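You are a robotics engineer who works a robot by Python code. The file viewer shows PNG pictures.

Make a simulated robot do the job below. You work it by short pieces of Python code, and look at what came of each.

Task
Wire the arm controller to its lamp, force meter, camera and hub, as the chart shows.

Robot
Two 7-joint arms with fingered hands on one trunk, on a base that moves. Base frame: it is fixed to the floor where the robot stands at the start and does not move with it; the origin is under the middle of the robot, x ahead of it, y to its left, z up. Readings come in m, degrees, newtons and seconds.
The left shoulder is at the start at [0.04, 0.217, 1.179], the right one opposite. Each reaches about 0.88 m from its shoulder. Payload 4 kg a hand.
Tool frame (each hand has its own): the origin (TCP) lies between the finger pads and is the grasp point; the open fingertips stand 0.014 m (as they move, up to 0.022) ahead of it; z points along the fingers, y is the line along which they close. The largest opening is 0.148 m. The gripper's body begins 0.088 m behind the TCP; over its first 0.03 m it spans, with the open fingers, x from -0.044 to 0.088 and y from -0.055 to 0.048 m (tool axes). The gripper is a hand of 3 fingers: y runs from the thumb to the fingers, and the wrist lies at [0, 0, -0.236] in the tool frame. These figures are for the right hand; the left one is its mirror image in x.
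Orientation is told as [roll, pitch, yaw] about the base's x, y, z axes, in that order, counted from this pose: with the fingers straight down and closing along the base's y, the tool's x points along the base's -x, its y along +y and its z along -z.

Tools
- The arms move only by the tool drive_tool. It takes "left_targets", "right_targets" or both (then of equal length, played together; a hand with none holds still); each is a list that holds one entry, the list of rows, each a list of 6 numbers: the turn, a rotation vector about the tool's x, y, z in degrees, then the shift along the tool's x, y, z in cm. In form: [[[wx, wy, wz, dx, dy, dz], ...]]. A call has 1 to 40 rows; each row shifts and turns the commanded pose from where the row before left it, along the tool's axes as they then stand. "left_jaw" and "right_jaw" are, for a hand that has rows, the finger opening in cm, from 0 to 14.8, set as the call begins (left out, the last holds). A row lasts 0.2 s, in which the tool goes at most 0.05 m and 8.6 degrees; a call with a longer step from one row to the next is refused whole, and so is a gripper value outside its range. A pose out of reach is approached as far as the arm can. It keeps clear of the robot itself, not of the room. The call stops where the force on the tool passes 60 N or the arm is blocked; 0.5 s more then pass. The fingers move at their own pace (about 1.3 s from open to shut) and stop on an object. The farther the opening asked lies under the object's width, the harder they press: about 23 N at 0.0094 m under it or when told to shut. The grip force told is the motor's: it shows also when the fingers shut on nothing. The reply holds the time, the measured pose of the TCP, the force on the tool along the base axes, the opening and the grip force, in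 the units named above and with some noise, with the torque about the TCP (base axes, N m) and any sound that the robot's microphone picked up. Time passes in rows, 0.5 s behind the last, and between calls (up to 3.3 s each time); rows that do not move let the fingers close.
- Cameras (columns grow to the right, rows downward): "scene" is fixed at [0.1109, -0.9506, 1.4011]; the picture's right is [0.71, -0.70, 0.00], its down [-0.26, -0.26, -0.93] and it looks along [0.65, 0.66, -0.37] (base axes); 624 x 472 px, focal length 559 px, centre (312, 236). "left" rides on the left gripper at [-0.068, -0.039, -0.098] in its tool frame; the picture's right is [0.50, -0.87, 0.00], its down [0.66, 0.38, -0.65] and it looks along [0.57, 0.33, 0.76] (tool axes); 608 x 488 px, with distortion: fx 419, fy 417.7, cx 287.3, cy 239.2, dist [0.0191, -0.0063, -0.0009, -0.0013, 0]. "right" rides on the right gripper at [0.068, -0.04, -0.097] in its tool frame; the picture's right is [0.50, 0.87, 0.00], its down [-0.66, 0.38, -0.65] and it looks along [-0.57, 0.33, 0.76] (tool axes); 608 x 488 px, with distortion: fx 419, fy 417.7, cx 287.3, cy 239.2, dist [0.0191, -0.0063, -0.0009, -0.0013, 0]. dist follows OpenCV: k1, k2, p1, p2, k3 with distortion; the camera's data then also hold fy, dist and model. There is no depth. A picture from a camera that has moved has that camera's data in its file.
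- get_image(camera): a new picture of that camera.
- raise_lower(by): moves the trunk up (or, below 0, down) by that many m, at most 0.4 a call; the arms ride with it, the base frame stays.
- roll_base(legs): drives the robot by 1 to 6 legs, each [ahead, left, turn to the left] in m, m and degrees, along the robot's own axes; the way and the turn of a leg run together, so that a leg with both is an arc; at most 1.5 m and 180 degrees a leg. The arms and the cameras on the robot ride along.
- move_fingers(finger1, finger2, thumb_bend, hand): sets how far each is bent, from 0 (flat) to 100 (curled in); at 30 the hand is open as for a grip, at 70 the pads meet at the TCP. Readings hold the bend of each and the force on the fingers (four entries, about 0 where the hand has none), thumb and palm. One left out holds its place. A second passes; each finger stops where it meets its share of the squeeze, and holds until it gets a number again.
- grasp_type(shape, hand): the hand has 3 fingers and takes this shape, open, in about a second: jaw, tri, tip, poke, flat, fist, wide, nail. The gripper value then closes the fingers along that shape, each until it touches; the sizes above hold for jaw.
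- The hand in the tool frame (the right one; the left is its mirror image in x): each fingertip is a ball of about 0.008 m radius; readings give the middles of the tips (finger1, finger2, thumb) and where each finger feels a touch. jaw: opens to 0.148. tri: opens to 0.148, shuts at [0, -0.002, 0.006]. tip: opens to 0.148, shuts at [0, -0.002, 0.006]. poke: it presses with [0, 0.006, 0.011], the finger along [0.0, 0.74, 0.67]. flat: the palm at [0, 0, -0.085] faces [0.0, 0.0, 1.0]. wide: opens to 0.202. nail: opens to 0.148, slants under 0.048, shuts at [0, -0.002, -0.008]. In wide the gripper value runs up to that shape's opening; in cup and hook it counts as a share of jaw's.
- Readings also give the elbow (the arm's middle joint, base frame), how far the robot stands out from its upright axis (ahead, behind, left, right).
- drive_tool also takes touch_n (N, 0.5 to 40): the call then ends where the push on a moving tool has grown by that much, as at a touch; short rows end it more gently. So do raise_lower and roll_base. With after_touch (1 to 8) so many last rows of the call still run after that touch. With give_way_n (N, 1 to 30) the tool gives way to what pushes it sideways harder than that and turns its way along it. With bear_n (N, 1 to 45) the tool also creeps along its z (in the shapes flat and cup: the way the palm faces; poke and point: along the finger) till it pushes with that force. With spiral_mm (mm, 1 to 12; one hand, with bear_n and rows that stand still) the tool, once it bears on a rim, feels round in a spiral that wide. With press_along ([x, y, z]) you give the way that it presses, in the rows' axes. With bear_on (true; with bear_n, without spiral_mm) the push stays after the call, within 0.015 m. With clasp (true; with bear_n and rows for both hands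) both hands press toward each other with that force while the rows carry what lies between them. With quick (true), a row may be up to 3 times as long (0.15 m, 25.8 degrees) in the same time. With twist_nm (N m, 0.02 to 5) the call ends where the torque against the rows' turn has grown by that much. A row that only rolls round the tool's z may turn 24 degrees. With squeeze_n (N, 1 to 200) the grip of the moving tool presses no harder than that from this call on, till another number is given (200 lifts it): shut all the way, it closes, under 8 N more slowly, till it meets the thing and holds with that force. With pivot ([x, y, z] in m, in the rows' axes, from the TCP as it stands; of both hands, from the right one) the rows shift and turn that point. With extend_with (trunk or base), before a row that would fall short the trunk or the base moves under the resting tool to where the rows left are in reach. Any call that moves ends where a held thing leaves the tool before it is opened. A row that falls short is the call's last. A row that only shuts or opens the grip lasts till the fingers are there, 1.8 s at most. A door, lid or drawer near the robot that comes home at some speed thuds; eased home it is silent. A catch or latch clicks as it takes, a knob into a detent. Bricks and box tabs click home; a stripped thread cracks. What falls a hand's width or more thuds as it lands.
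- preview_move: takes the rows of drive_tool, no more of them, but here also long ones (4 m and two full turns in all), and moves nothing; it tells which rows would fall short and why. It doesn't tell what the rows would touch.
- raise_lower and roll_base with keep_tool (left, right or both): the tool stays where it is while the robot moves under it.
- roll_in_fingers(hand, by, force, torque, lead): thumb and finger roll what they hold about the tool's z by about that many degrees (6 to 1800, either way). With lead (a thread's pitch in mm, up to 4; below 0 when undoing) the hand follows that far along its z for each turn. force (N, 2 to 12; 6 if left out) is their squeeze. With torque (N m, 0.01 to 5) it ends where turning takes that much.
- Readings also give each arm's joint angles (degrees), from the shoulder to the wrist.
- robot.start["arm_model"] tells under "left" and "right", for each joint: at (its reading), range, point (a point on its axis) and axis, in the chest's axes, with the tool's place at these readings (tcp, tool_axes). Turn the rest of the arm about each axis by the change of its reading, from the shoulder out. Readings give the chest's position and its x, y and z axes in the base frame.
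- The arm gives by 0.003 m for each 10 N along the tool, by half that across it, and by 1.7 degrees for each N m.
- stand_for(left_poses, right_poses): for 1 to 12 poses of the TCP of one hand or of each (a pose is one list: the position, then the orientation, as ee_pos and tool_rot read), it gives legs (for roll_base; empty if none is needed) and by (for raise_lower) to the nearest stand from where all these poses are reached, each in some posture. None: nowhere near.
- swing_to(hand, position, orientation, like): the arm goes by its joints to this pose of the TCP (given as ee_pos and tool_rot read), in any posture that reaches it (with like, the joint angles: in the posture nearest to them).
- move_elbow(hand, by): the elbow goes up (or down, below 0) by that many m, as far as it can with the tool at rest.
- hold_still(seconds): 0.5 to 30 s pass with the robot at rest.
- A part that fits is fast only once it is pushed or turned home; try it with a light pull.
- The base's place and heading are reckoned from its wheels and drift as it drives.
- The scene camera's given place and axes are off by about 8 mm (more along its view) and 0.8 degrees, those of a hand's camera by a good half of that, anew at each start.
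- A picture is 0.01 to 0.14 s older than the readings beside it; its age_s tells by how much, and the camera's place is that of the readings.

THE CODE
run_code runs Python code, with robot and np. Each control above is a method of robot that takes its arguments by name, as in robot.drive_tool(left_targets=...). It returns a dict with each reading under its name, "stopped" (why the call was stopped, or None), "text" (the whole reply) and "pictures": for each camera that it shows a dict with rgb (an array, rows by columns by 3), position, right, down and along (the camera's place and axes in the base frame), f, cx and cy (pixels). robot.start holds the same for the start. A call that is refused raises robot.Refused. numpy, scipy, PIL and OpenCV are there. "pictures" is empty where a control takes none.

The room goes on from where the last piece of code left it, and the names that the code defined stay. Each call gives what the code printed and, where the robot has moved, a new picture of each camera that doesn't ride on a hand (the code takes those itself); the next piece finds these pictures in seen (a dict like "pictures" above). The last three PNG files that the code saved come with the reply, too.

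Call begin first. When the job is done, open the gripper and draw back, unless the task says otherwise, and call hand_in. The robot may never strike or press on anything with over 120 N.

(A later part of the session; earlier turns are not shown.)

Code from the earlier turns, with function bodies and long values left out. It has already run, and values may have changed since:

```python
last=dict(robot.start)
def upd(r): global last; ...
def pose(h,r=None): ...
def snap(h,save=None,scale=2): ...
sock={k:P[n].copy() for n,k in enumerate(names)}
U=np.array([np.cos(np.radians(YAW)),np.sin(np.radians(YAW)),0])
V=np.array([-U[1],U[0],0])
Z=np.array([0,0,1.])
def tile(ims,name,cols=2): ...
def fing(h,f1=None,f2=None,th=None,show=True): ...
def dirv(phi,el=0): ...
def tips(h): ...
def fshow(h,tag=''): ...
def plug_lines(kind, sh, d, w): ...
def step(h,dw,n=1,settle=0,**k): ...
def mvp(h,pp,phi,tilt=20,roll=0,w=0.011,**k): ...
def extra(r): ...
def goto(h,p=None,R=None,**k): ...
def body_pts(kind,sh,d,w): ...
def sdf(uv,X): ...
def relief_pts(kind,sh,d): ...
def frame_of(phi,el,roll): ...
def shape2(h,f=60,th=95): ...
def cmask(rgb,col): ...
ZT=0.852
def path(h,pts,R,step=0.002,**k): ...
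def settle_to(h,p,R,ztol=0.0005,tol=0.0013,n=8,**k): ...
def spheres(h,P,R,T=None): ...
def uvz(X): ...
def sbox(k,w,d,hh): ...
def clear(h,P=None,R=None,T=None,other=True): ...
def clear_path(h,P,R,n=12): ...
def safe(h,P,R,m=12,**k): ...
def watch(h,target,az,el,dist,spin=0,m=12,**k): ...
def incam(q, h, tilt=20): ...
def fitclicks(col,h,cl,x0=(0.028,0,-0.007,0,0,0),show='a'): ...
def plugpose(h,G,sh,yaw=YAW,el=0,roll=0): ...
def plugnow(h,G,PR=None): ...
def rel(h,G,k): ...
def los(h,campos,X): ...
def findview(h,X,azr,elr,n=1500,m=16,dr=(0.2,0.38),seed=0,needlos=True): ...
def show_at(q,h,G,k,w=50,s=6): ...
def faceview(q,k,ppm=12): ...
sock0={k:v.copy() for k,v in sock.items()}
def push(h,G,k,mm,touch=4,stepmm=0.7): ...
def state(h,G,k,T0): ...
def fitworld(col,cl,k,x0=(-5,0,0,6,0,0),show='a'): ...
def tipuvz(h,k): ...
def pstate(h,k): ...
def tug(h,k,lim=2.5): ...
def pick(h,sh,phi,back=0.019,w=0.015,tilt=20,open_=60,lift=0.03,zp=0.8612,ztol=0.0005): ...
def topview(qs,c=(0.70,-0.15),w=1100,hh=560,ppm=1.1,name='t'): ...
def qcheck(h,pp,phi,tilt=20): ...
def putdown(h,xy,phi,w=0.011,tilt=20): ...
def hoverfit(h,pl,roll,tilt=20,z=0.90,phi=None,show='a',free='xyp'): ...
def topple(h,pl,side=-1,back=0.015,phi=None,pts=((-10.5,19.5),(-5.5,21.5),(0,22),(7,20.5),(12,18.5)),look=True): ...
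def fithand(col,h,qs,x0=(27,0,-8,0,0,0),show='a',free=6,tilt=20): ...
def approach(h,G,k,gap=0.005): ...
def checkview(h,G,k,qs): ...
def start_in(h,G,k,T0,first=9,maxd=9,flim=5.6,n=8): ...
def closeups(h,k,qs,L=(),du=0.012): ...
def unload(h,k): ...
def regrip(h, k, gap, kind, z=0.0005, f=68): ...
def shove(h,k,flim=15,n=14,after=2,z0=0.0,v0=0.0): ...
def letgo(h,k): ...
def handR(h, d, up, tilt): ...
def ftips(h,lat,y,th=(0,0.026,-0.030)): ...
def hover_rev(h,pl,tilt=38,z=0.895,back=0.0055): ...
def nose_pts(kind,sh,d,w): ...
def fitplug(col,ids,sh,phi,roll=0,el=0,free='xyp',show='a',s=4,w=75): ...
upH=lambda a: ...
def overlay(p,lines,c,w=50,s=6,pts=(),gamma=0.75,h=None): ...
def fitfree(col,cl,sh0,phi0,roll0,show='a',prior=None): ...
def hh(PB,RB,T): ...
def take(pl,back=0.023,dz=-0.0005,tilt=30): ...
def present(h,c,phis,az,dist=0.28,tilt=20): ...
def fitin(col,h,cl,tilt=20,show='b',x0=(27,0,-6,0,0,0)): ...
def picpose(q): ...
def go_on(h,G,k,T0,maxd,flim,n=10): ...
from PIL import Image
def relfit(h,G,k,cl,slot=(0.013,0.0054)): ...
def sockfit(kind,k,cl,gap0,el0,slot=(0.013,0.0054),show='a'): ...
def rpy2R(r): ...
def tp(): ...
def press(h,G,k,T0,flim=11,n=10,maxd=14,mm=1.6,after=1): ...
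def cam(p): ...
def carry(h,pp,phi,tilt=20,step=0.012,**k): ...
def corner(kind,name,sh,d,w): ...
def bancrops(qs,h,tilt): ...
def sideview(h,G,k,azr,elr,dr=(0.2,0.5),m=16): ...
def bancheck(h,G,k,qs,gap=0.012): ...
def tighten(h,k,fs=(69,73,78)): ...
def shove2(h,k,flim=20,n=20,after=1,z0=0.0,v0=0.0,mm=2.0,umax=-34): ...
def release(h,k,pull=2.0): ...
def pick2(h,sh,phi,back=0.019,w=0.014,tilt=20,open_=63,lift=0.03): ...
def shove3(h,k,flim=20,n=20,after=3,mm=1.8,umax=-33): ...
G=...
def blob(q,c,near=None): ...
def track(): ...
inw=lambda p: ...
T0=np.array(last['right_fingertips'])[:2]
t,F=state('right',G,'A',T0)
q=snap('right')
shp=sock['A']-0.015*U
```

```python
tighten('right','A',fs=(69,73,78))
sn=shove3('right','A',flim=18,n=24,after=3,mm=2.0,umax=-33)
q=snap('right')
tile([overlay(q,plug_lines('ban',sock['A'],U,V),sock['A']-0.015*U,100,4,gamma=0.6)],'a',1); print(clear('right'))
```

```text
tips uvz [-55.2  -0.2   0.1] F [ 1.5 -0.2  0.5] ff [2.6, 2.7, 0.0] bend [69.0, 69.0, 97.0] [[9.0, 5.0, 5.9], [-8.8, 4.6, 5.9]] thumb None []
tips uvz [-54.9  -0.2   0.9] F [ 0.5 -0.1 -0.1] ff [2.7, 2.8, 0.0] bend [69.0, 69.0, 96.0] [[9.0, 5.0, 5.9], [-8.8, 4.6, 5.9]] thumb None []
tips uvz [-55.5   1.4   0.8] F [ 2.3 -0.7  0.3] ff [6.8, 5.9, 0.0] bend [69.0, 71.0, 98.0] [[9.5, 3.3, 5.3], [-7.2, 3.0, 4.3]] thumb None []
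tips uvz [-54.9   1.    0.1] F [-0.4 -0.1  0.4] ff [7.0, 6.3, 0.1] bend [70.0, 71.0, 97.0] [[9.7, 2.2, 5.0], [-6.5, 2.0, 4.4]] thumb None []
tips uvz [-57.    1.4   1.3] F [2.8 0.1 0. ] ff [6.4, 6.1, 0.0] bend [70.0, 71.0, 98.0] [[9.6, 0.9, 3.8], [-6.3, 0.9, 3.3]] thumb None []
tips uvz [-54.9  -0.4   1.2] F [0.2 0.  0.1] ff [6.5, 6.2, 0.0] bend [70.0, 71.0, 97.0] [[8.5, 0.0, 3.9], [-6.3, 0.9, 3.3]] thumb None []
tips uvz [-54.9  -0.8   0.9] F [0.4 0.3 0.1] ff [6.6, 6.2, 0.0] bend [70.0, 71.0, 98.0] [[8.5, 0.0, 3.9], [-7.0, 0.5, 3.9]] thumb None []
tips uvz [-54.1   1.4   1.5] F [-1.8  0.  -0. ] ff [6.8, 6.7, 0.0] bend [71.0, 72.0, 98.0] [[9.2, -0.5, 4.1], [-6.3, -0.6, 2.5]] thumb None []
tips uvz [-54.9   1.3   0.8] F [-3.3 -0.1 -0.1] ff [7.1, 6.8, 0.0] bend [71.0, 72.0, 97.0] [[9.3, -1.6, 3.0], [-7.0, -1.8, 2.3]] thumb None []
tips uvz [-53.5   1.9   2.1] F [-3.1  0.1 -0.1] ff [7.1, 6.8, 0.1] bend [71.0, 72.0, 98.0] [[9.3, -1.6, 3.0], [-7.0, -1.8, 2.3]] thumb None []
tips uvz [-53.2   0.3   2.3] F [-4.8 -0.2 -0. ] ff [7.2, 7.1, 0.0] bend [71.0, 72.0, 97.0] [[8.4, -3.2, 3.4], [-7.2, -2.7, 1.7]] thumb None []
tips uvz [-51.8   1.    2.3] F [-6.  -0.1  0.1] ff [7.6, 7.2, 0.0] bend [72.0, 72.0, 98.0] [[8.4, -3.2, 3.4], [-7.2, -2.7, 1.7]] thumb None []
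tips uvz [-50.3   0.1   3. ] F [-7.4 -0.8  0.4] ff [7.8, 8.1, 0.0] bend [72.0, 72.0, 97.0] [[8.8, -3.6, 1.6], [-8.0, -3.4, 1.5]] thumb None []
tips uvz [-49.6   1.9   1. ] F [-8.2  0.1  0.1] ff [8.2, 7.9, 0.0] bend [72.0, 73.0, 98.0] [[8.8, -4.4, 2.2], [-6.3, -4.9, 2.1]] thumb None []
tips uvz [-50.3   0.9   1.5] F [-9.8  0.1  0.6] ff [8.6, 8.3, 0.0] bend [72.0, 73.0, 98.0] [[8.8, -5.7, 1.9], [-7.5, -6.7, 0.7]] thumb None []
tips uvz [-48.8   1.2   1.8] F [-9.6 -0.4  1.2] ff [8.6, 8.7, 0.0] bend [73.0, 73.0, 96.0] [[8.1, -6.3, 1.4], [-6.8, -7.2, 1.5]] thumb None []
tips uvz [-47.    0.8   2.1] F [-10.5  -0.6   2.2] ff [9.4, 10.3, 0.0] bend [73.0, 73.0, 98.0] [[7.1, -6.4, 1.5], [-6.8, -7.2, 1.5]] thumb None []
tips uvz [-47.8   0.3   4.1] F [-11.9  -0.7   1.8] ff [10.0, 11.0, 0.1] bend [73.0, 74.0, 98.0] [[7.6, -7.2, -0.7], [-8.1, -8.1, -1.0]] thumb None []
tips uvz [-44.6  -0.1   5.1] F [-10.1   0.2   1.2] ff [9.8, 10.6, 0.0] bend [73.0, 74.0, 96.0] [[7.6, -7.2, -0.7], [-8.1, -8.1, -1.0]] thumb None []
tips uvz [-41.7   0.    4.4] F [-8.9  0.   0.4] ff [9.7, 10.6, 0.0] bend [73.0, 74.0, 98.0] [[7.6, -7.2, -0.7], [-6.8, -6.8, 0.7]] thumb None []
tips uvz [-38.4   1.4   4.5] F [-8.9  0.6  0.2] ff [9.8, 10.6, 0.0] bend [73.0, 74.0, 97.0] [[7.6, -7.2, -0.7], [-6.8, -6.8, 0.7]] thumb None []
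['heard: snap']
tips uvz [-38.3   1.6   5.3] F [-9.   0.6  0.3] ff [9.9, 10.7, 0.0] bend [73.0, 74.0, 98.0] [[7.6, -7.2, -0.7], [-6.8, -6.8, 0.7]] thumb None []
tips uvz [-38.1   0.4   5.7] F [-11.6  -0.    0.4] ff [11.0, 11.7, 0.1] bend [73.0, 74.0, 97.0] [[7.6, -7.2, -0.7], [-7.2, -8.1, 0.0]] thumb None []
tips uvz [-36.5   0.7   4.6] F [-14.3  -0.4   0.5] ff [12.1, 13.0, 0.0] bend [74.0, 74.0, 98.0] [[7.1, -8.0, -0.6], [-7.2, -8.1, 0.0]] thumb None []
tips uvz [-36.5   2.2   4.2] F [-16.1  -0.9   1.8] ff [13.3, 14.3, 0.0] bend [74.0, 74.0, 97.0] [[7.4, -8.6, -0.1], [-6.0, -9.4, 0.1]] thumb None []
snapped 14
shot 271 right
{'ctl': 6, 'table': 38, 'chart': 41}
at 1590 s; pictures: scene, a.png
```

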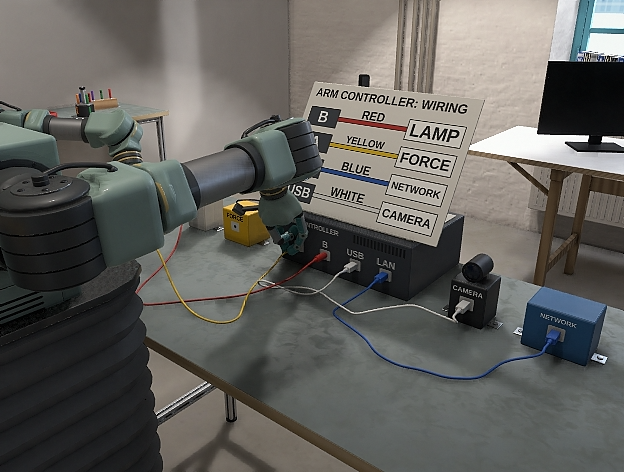

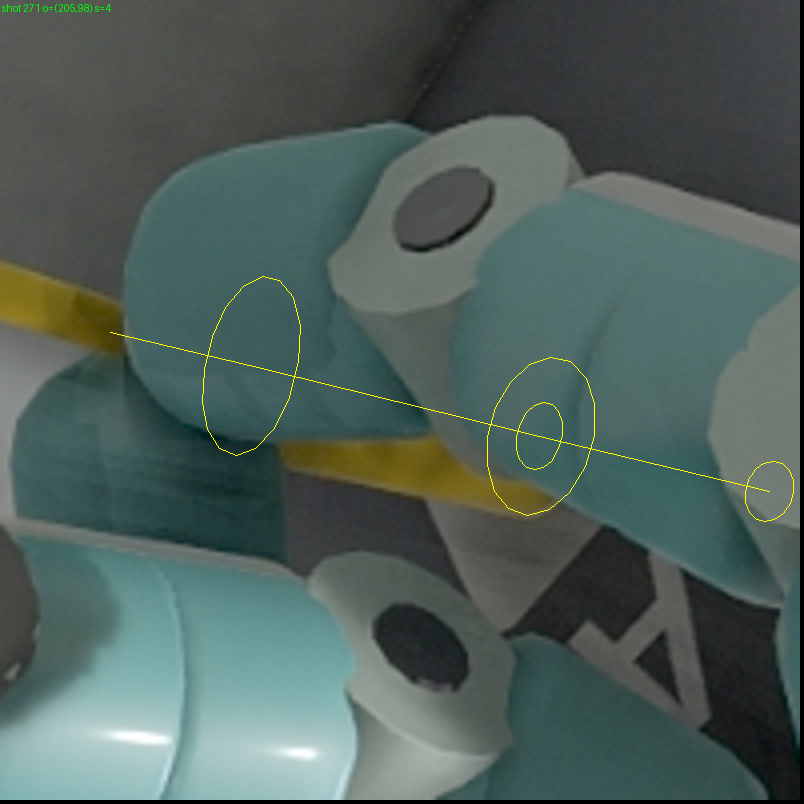

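```python
release('right','A')
carry('right',[0.76,-0.25,1.05],40,10,step=0.02)
upd(robot.grasp_type(shape='jaw',hand='right'))
watch('right',[0.74,0.02,0.855],80,-50,0.42); upd(robot.hold_still(seconds=0.5)); print(last['right_joint angles'])
q1=snap('right'); fshow('left')
topview([q1],c=(0.72,0.03),w=700,hh=480,ppm=1.8,name='a')
```

```text
tips uvz [-37.4   1.2   3.9] F [-11.5   0.2   0.2] ff [11.2, 12.3, 0.0] bend [74.0, 74.0, 96.0] [[7.4, -8.6, -0.1], [-6.7, -9.5, 0.1]] thumb None []
tips uvz [-38.4   0.4   5.7] F [-9.5  0.1 -0.4] ff [10.6, 11.4, 0.0] bend [73.0, 74.0, 98.0] [[6.0, -7.0, -0.7], [-5.4, -8.4, -0.2]] thumb None []
tips uvz [-36.2   0.5   4.3] F [-7.2  0.1 -0. ] ff [10.2, 10.5, 0.1] bend [73.0, 73.0, 97.0] [[6.9, -6.1, 1.3], [-6.5, -6.3, 1.7]] thumb None []
tips uvz [-37.6   1.4   5.1] F [-5.   0.2  1. ] ff [9.9, 10.2, 0.0] bend [73.0, 73.0, 96.0] [[7.0, -4.2, 1.0], [-5.6, -5.4, 1.8]] thumb None []
tips uvz [-36.5   0.4   3.4] F [-3.   1.7  0.5] ff [10.4, 9.5, 0.0] bend [72.0, 73.0, 98.0] [[6.5, -3.2, 2.1], [-5.5, -2.4, 2.1]] thumb None []
tips uvz [-38.9   1.    3.4] F [-0.7  1.5 -0.2] ff [10.8, 8.8, 0.0] bend [72.0, 72.0, 98.0] [[7.1, -1.7, 2.4], [-5.5, -2.5, 2.5]] thumb None []
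tips uvz [-36.9  -0.1   3.8] F [2.2 1.2 0.8] ff [10.8, 8.8, 0.0] bend [71.0, 72.0, 97.0] [[7.6, 0.3, 2.3], [-6.0, 0.3, 3.1]] thumb None []
right bend [61.0, 61.0, 96.0] tips [[20.5, 12.3, 5.9], [-21.1, 11.3, 6.2], [-0.2, 24.6, -30.3]] ff [0.0, 0.0, 0.0, 0.0, 0.1, 0.1] grip 0.1 F [0.3, 0.2, 0.2] 
right at [ 0.8358 -0.105   0.9619] [20.2, 0.1, -84.2] err mm [-0.3 -1.1 -0.2] deg 0.1 F [-0.5, 0.1, 0.0] stop None
right at [ 0.7537 -0.2551  1.0534] [9.9, -0.2, -49.6] err mm [ 0.8  0.9 -1.1] deg 0.46 F [0.2, 1.1, -1.2] stop None
   q [114.0, 35.6, -104.6, 103.7, 130.5, -92.0, 59.0] ff [0.0, 0.2]
right at [ 0.7062 -0.1691  1.0787] [-0.5, 0.7, 50.1] err mm [-0.4  0.1  0.6] deg 0.12 F [-1.2, 0.1, -1.1] stop None
[106.0, 20.0, -87.9, 95.5, 146.0, -119.2, -16.7]
shot 272 right
 1614.6 [68.0, 69.0, 99.0] [[-10.9, 2.8, 6.3], [10.9, 1.7, 4.8], [-0.7, 25.7, -30.1]] [7.3, 7.3, 0.0, 0.1, 0.1, 0.1]
centre (0.72, 0.03) right=-y, up=+x
at 1615 s; pictures: scene, a.png
```

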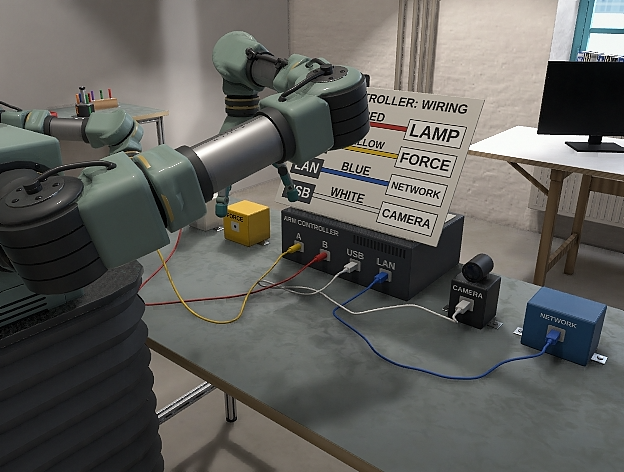

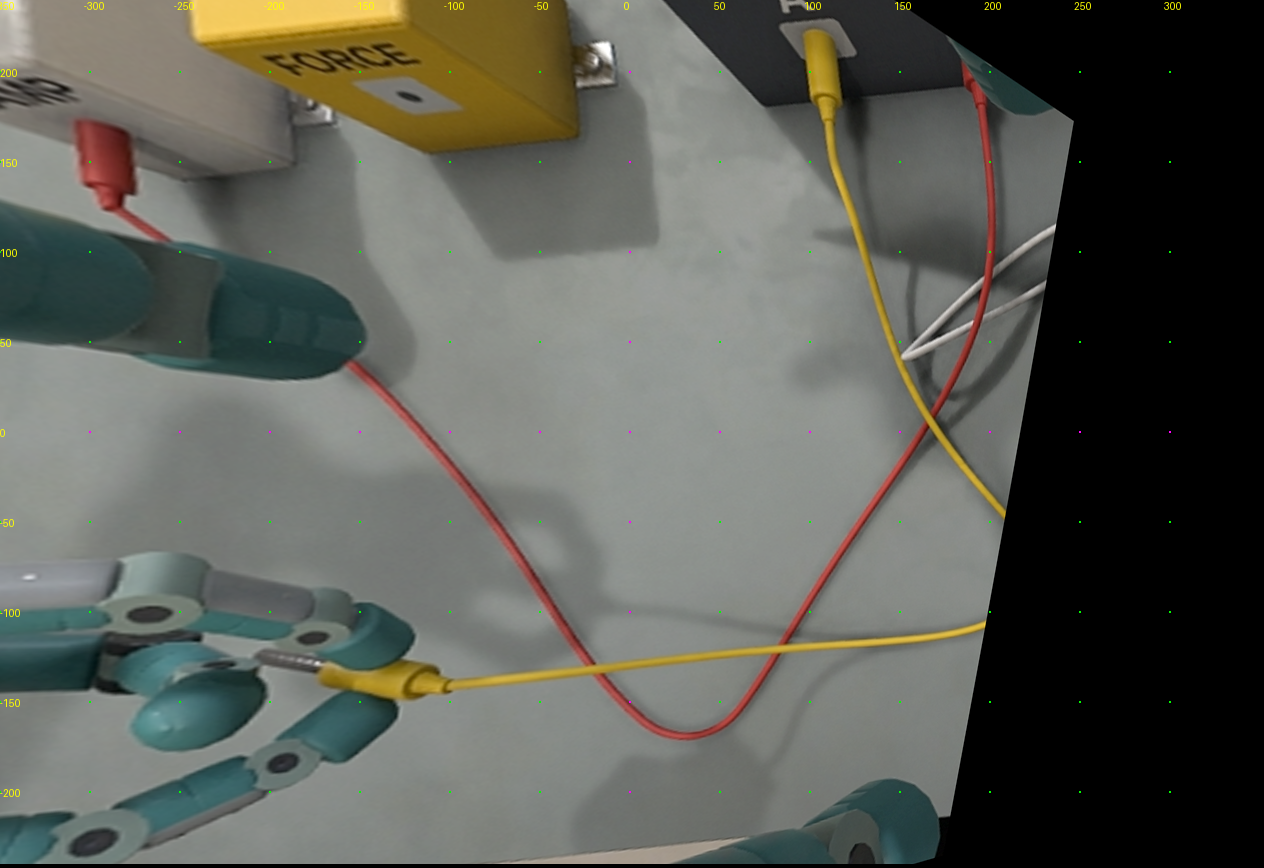

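```python
carry('left',[0.70,0.04,0.93],-125,36)
carry('left',[0.735,0.035,0.90],-140,36)
mvp('left',[0.735,0.035,0.872],-140,w=0.013,tilt=36,step=0.007)
r=mvp('left',[0.735,0.035,0.855],-140,w=0.013,tilt=36,step=0.001,touch_n=1.8)
print(tips('left'),clear('left')); fshow('left')
assert tips('left')[:2,2].max()<0.866
upd(robot.hold_still(seconds=6))
fing('left',66,66,show=False); fing('left',64,64); upd(robot.hold_still(seconds=3)); qa=snap('left'); upd(robot.hold_still(seconds=3)); qb=snap('left'); q1=snap('right')
tile([Image.fromarray(qa['rgb']),Image.fromarray(qb['rgb']),Image.fromarray(q1['rgb'])],'a')
```

```text
left at [0.7039 0.0493 0.9292] [36.0, -0.1, 145.3] err mm [-2.   0.9 -0.7] deg 0.32 F [0.1, 0.2, -0.3] stop None
   q [84.0, 37.3, -89.8, 75.3, 155.9, -106.6, -61.3] ff [7.3, 7.2]
left at [0.7444 0.0402 0.9011] [35.7, -0.2, 129.6] err mm [ 1.5 -1.4  1.2] deg 0.54 F [-0.9, 0.4, 0.5] stop None
   q [82.3, 21.9, -90.7, 48.6, 161.7, -124.8, -75.0] ff [7.2, 7.2]
left at [0.7423 0.0435 0.872 ] [36.3, 0.0, 130.2] err mm [-0.6  1.9  0.1] deg 0.36 F [-0.4, -0.4, -0.5] stop None
left at [0.7422 0.04   0.8649] [36.1, -0.1, 130.4] err mm [-0.7 -1.6 10. ] deg 0.42 F [0.8, 0.4, 1.2] stop stopped in row 11 (left hand): the force on the tool changed by as much as was asked; the commanded pose now lies on the row's line, as far along as the tool got
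[[0.7306 0.0444 0.8615]
 [0.7461 0.029  0.862 ]
 [0.7395 0.0385 0.9044]] {'table': 0, 'post': 32, 'force': 40}
 1623.5 [68.0, 69.0, 99.0] [[-10.9, 2.8, 6.3], [10.9, 1.7, 4.8], [-0.7, 25.7, -30.1]] [7.4, 7.3, 0.0, 0.0, 0.0, 0.0]
left bend [64.0, 64.0, 97.0] tips [[-17.6, 8.8, 5.5], [17.2, 10.3, 6.9], [-0.7, 25.7, -30.1]] ff [0.0, 0.0, 0.0, 0.0, 0.1, 0.1] grip 0.1 F [0.0, -0.1, 0.3] 
shot 273 left
shot 274 left
shot 275 right
at 1638 s; pictures: scene, a.png
```

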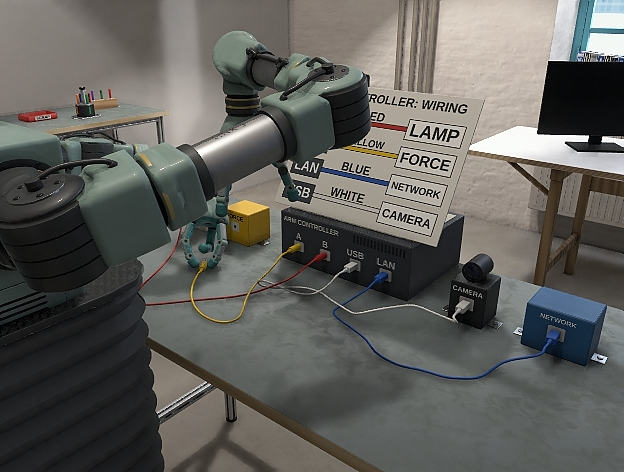

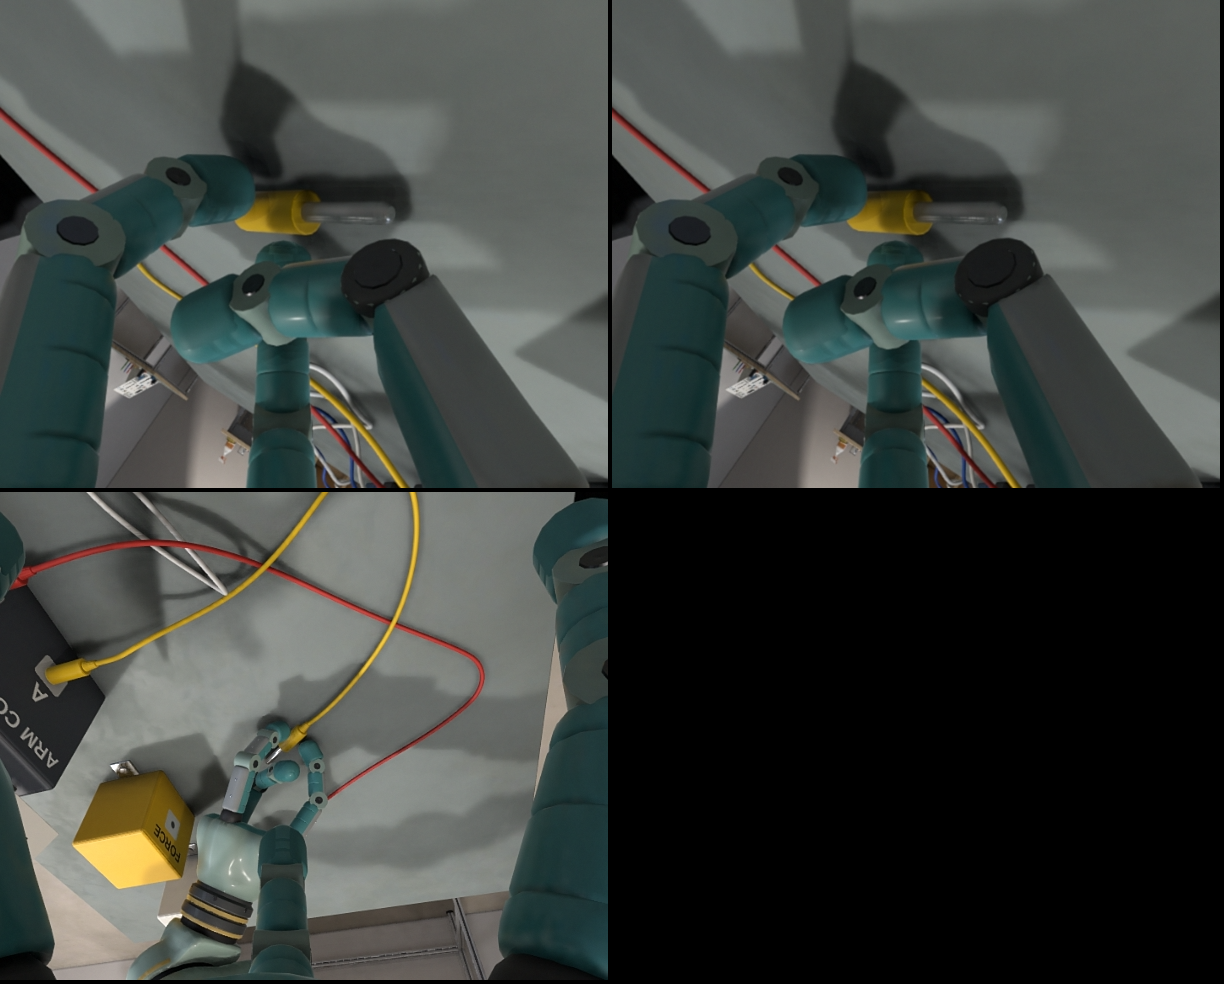

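```python
fing('left',62,62)
P,Rc=pose('left'); goto('left',P+[-0.005,-0.005,0.04],Rc,step=0.01)
P,Rc=pose('right'); safe('right',np.array([0.70,-0.33,1.08]),Rc)
carry('left',[0.72,0.06,0.96],-80,20,step=0.02)
carry('left',[0.73,0.05,0.95],-10,20,step=0.02)
carry('left',[0.735,0.04,0.93],38,20,step=0.02)
y2=dict(sh=np.array([0.747,0.044,ZT+0.007]),phi=40,d=dirv(40),col='yellow',kind='ban')
y2=hoverfit('left',y2,0,tilt=20,z=0.90); print(last['left_joint angles'],clear('left'))
```

```text
left bend [62.0, 62.0, 97.0] tips [[-20.9, 10.7, 5.7], [20.5, 12.6, 6.3], [-0.3, 25.3, -29.3]] ff [0.0, 0.0, 0.0, 0.1, 0.0, 0.0] grip 0.1 F [0.3, 0.3, 0.8] 
left at [0.7366 0.0371 0.9039] [36.0, -0.1, 130.2] err mm [-0.5  2.2 -1. ] deg 0.0 F [-0.4, 0.4, -0.7] stop None
right at [ 0.6989 -0.3293  1.0809] [-0.4, 0.6, 49.9] err mm [-1.1  0.7  0.9] deg 0.0 F [-0.4, 0.4, -1.3] stop None
left at [0.718  0.0708 0.9635] [20.4, 0.1, -170.1] err mm [-0.3  1.   0.7] deg 0.42 F [0.1, -0.1, 0.7] stop None
   q [90.8, 47.6, -90.6, 99.5, 127.5, -86.9, -11.1] ff [0.0, 0.0]
left at [0.7199 0.0518 0.9529] [20.1, 0.0, -99.9] err mm [-0.3  0.1  0.1] deg 0.14 F [-0.1, -0.6, 0.3] stop None
   q [101.1, 42.2, -106.1, 117.4, 98.2, -81.1, 86.1] ff [0.0, 0.0]
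left at [0.728  0.0325 0.9323] [19.7, 0.2, -52.0] err mm [ 0.8 -1.4 -0.5] deg 0.36 F [-0.3, 0.3, 0.3] stop None
   q [105.9, 25.7, -117.0, 110.3, 104.5, -89.5, 144.2] ff [0.1, 0.1]
shot 276 left
yellow sh [0.7448 0.0431 0.8595] phi,el,roll [41.8  0.   0. ] score -0.197
[102.7, 24.1, -118.4, 108.8, 100.8, -88.4, 147.5] {'table': 40, 'force': 122, 'ctl': 133}
at 1655 s; pictures: scene, a.png
```

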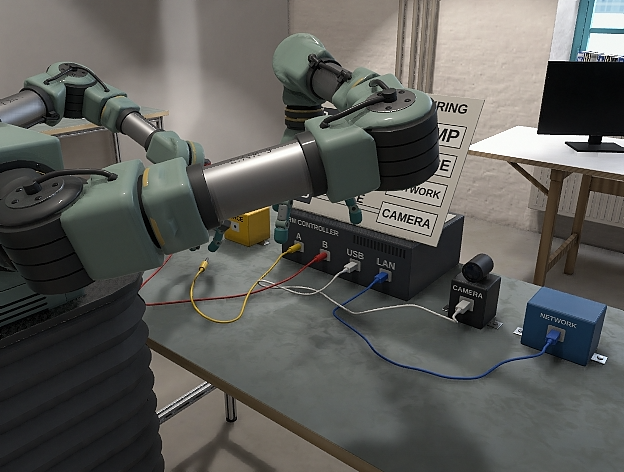

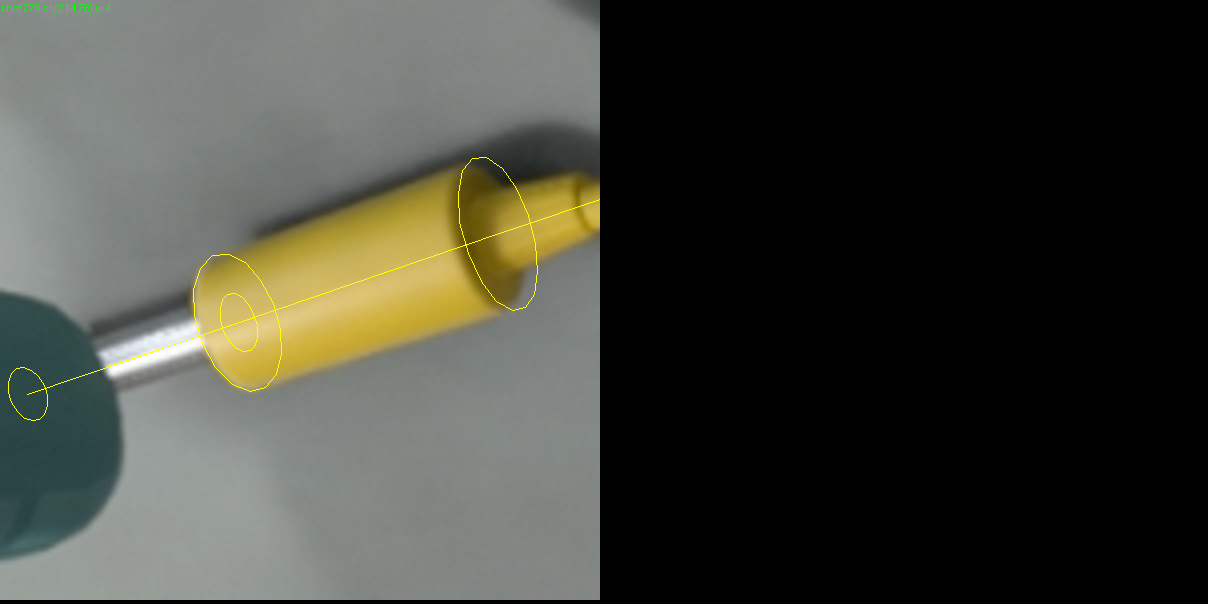

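```python
pick2('left',y2['sh'],y2['phi'],back=0.0195,tilt=20)
if min(last['left_finger forces'][:2])<6: fing('left',74,74)
carry('left',[0.76,0.04,0.96],0,20)
qs=present('left',[0.77,0.04,0.975],(-50,-22,6),105,0.28,tilt=20)
bancrops(qs,'left',20)
```

```text
settled 2 [ 1.   0.4 -1.2] [0.0, -0.1, -0.2]
touch [0.8593 0.8597] [0.08, 0.21, 0.8] True
left bend [67.0, 67.0, 96.0] tips [[-12.3, 8.2, 6.1], [13.6, 6.6, 4.4], [-0.3, 25.2, -29.7]] ff [1.1, 1.0, 0.0, 0.0, 0.1, 0.0] grip 1.3 F [0.6, 0.6, 1.1] 
left bend [69.0, 66.0, 97.0] tips [[-9.9, 3.9, 4.7], [14.1, 7.2, 6.6], [-0.3, 25.2, -29.7]] ff [4.9, 7.2, 0.0, 0.1, 0.0, 0.1] grip 6.1 F [0.9, 0.8, 3.2] 
[[-0.0053, 0.0043, 0.0074], [0.009, 0.0053, 0.0102], None] [[0.7349 0.02   0.8618]
 [0.7218 0.0404 0.8611]]
left at [0.7231 0.0244 0.8931] [19.6, 0.5, -48.4] err mm [-1.3  0.5 -1.7] deg 0.66 F [0.2, 0.7, -0.6] stop None
 1668.4 [69.0, 66.0, 96.0] [[-9.9, 3.9, 4.7], [13.6, 5.9, 6.8], [-0.3, 25.3, -30.1]] [4.5, 4.7, 0.1, 0.0, 0.0, 0.0]
[[-0.0047, 0.0041, 0.0084], [0.0081, 0.0046, 0.0077], None]
left bend [70.0, 67.0, 99.0] tips [[-9.4, 0.2, 3.9], [13.3, 3.5, 5.6], [-0.9, 24.7, -30.6]] ff [7.8, 7.8, 0.1, 0.0, 0.0, 0.1] grip 7.5 F [0.1, -1.0, -0.6] 
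left at [0.7488 0.038  0.9629] [20.1, -0.2, -89.6] err mm [-1.3 -2.   0.1] deg 0.46 F [0.3, 0.2, 0.1] stop None
   q [103.5, 35.8, -108.1, 110.9, 100.5, -82.5, 96.4] ff [7.7, 7.9]
left at [0.7642 0.0488 0.9775] [20.0, 0.0, -140.3] err mm [ 0.2  1.6 -0.5] deg 0.3 F [-0.2, 0.1, -0.5] stop None
right at [ 0.8196 -0.1006  1.0368] [12.5, -20.7, 72.6] err mm [ 1.8  0.6 -0. ] deg 0.22 F [-0.6, 0.0, 0.8] stop None
shot 277 right
shot 278 right
shot 279 right
shot 280 left
 1682.4 [70.0, 67.0, 99.0] [[-9.4, 0.2, 3.9], [13.3, 3.5, 5.6], [0.6, 24.6, -30.4]] [7.8, 7.9, 0.1, 0.0, 0.0, 0.0]
at 1682 s; pictures: scene, a.png
```

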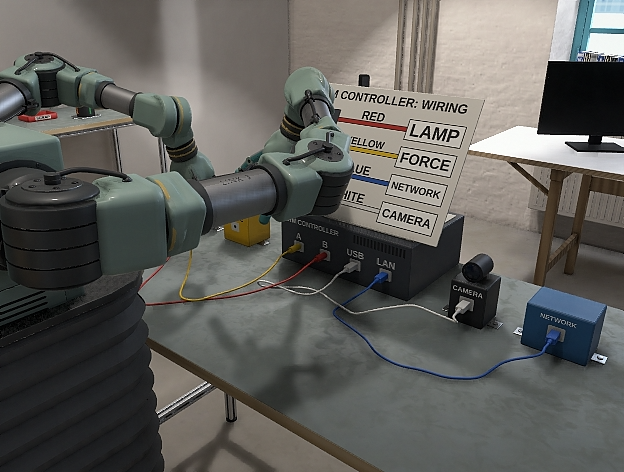

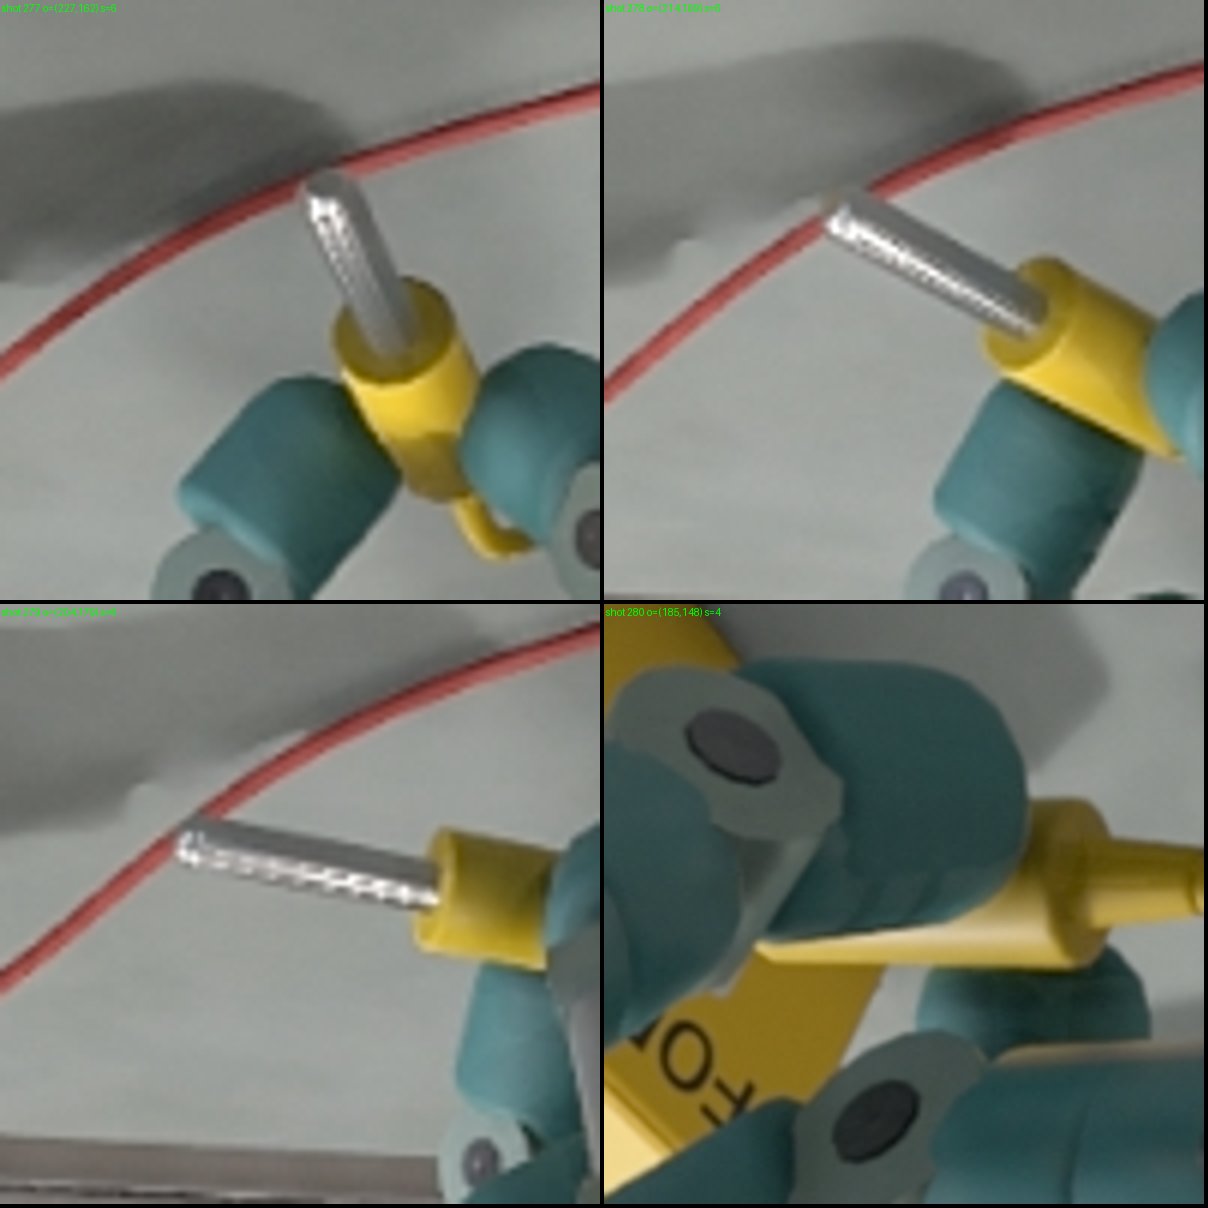

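```python
G=fitin('yellow','left',{277:{'sh':(394,329),'ball':(330,199)},278:{'sh':(425,314),'ball':(245,214)},279:{'sh':(436,285),'ball':(200,239)},280:{'rear':(477,280),'relief':(599,276)}},tilt=20,show='b')
T0=np.array(last['left_fingertips'])[:2]
sock['FORCE']=sock0['FORCE']+0.0012*U+0.0005*Z
approach('left',G,'FORCE',gap=0.007); fshow('left')
qs=[sideview('left',G,'FORCE',(62,88),(-30,-10),dr=(0.28,0.5),m=28),snap('left')]
bancheck('left',G,'FORCE',qs)
```

```text
in hand [ 25.   -4.3  -7.9 -10.5  -2.8   0. ] +- [ 0.5  0.6  0.5  1.   0.9 30. ] offs [ 0.4 -1.5 -0.1  0.3  1.8  0.1 -0.4  0.6] rms 0.65
left at [0.7768 0.0916 0.9376] [22.8, -0.5, -73.4] err mm [ 0.8 -1.3  0. ] deg 0.12 F [-0.4, -0.2, -0.5] stop None
left at [0.8046 0.0963 0.9016] [22.8, -0.4, -73.4] err mm [-1.2  0.3 -1. ] deg 0.16 F [0.4, 0.1, 0.2] stop None
settled 3 [-0.4  0.8 -0.1] [0.4, 0.3, -0.1]
rel [-7.3  0.9 -0. ] [95.8, 34.0, -110.4, 94.5, 91.8, -77.3, 99.9]
 1688.0 [70.0, 67.0, 97.0] [[-9.4, 0.2, 3.9], [13.3, 3.5, 5.6], [0.1, 25.5, -30.1]] [7.9, 7.7, 0.0, 0.0, 0.0, 0.0]
view 0.316 64 -22 {'ctl': 47, 'hand': 47, 'chart': 50} [ 81.  13. -77.  74. 115. -94. -14.]
right at [ 0.799  -0.0716  0.9454] [19.9, -6.6, 15.9] err mm [-0.9 -1.2 -1.2] deg 0.28 F [0.1, -0.3, 0.2] stop None
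shot 281 right
shot 282 left
model [-7.2  1.1 -0. ]
at 1691 s; pictures: scene, b.png, a.png
```

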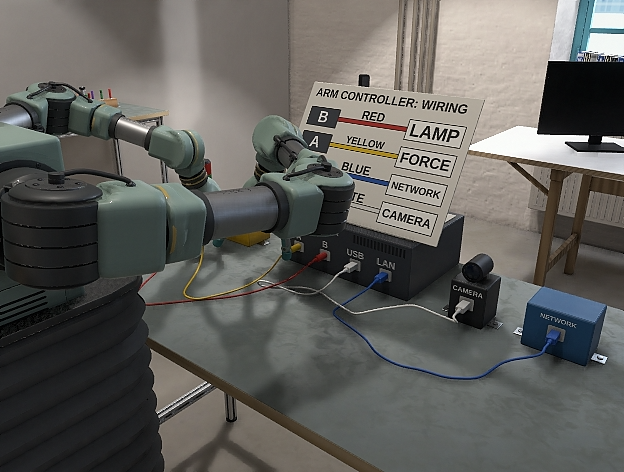

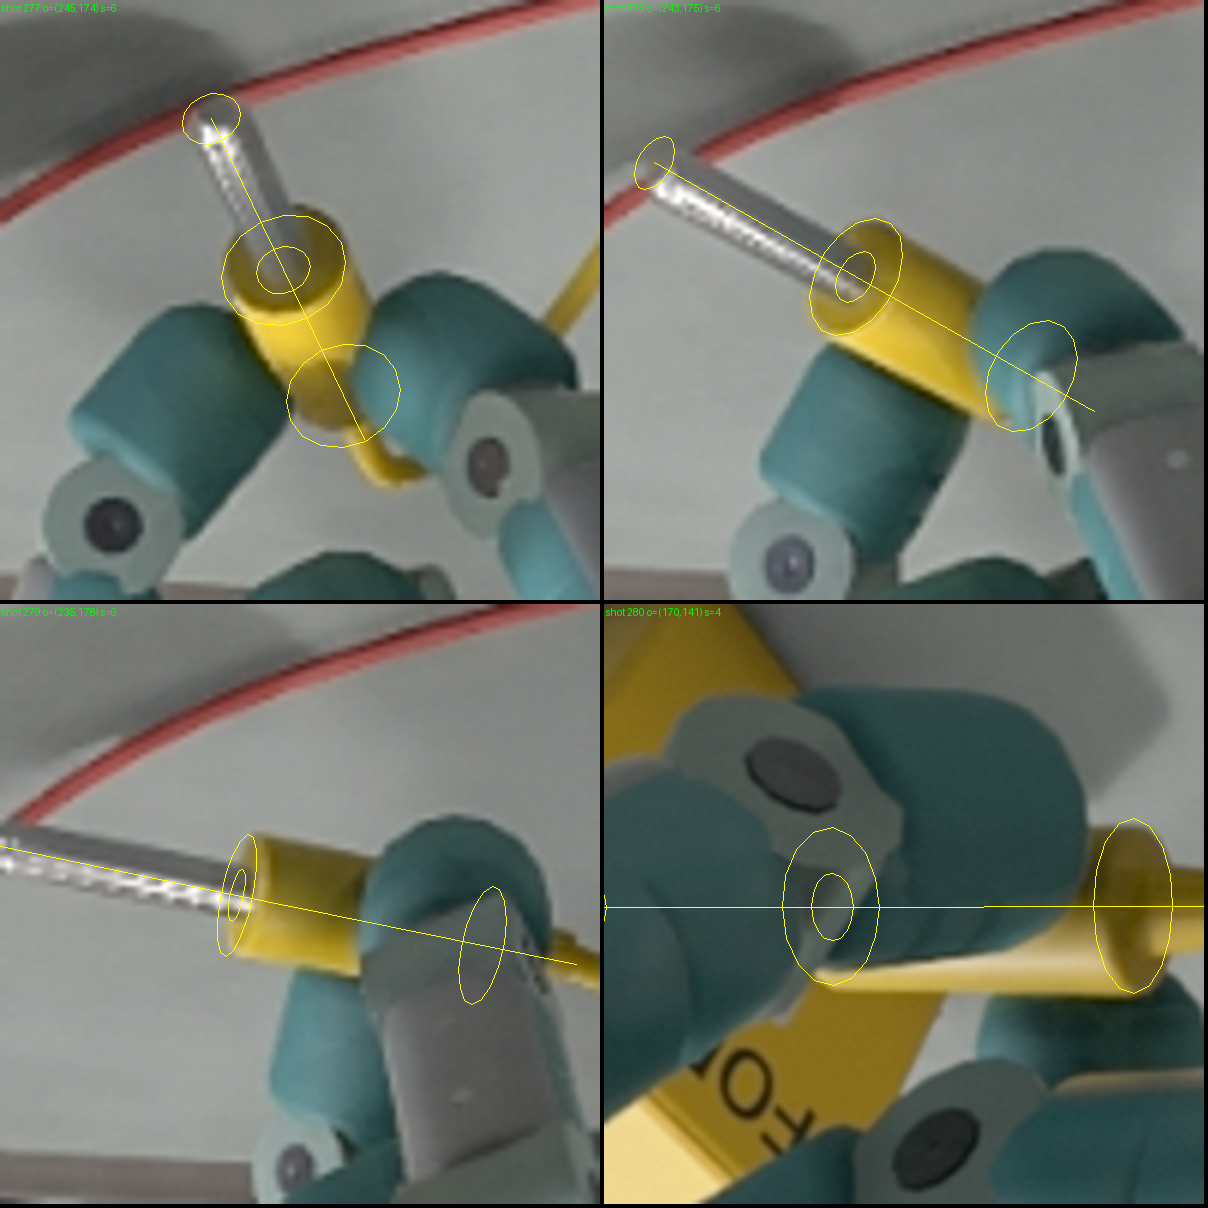

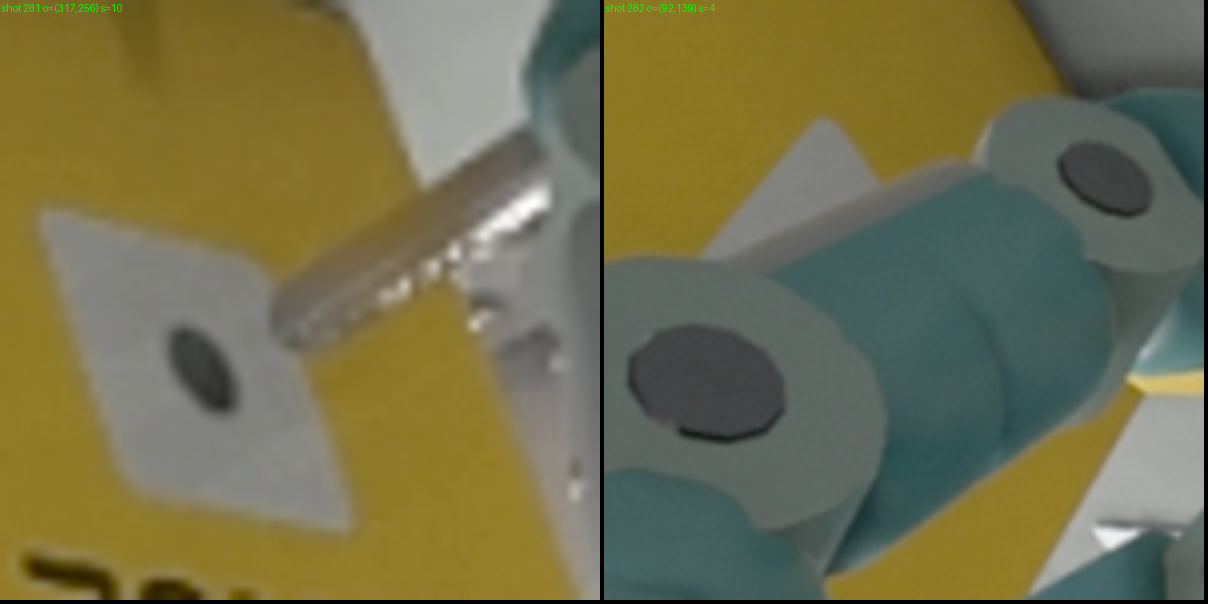

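```python
step('left',-0.0008*V-0.0005*Z,n=1)
push('left',G,'FORCE',19,touch=3,stepmm=0.9)
t,F=state('left',G,'FORCE',T0)
if t[0]>5: go_on('left',G,'FORCE',T0,maxd=16,flim=5.2,n=8)
print(clear('left'))
qs=[snap('right'),snap('left')]; bancheck('left',G,'FORCE',qs)
```

```text
push [12.2 -0.2 -0.9] F uvz [-2.9 -0.3  0.1] []
 1696.8 [71.0, 67.0, 98.0] [[-9.0, -0.4, 4.1], [13.6, 3.6, 5.9], [-0.5, 25.7, -30.0]] [8.2, 8.2, 0.1, 0.0, 0.0, 0.0]
[[-0.0038, -0.0001, 0.0067], [0.0082, 0.0026, 0.0066], None]
tip [12.7 -1.4  0.2] defl [-0.2  0.3 -0.6] F [-2.8 -0.4  0.2] ff [8.3, 8.2, 0.0] []
tip [12.8 -1.4  0.3] defl [-0.2  0.3 -0.6] F [-2.8 -0.1  0.1] ff [8.3, 8.3, 0.1] []
tip [12.6 -1.3 -1.6] defl [-0.5  0.4 -1.3] F [-3.8  0.1  0.6] ff [8.5, 8.4, 0.0] []
tip [13.1 -1.2 -1.3] defl [-1.3  0.3 -0.7] F [-4.8  0.   0.9] ff [8.9, 8.5, 0.0] []
tip [14.8 -0.4 -0.8] defl [-1.3  0.3 -0.7] F [-3.3 -0.4 -0.3] ff [8.8, 8.7, 0.1] []
tip [15.3 -1.1 -1.7] defl [-2.4 -0.3 -0.7] F [-4.2 -0.1  0.6] ff [8.8, 8.6, 0.0] []
tip [16.2 -0.4 -0.2] defl [-2.4 -0.3 -0.7] F [-4.7 -0.5  0.4] ff [9.0, 8.5, 0.1] []
{'force': 17, 'table': 36, 'hand': 41}
shot 283 right
shot 284 left
model [18.6 -0.1  0.5]
at 1705 s; pictures: scene, a.png
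```

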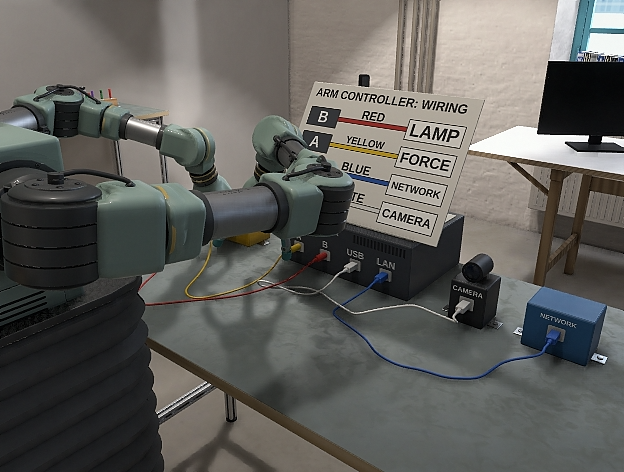

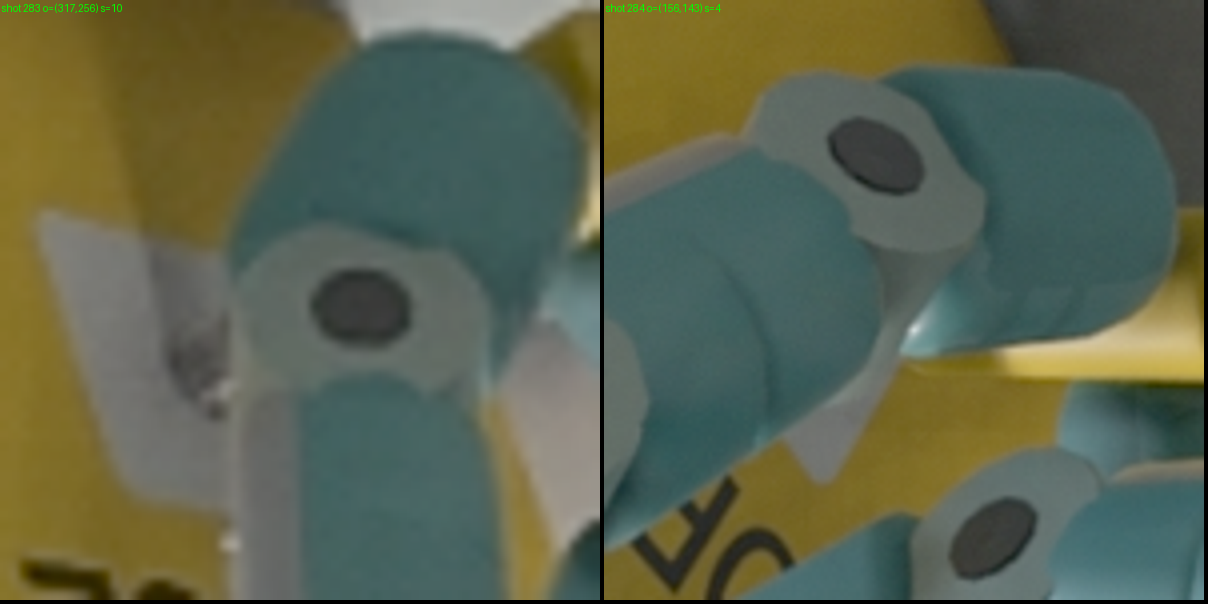

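```python
unload('left','FORCE')
regrip('left','FORCE',0.0135,'ban',z=0.0)
upd(robot.hold_still(seconds=0.5)); print(tipuvz('left','FORCE'),clear('left'))
qs=[snap('right'),snap('left')]
shp=sock['FORCE']-0.014*U
tile([overlay(q,plug_lines('ban',shp,U,V),shp-0.012*U,*((100,3) if q['hand']=='left' else (60,5)),pts=[sock['FORCE']],gamma=0.6) for q in qs],'a')
```

```text
tips uvz [-34.1   1.2   2.9] F [-1.8 -0.9  0.8] ff [9.2, 8.3, 0.1] bend [71.0, 68.0, 100.0] [[-9.0, -1.6, 3.0], [13.0, 2.3, 6.0]] thumb None []
tips uvz [-35.2   1.3   2.7] F [ 0.3 -0.3  1.8] ff [9.4, 8.9, 0.0] bend [70.0, 67.0, 98.0] [[-9.7, -0.3, 3.9], [13.5, 2.8, 6.0]] thumb None []
left bend [62.0, 62.0, 96.0] tips [[-20.3, 10.9, 6.1], [17.9, 10.6, 5.8], [-0.2, 25.4, -29.3]] ff [0.1, 0.1, 0.1, 0.0, 0.0, 0.0] grip 0.1 F [-0.4, -0.2, 0.2] 
settled 1 [ 0.8  0.2 -0.7] [-0.7, 0.4, -0.3]
[-47.7  -1.1   1.5] {'force': 35, 'table': 36, 'hand': 53}
shot 285 right
shot 286 left
at 1713 s; pictures: scene, a.png
```

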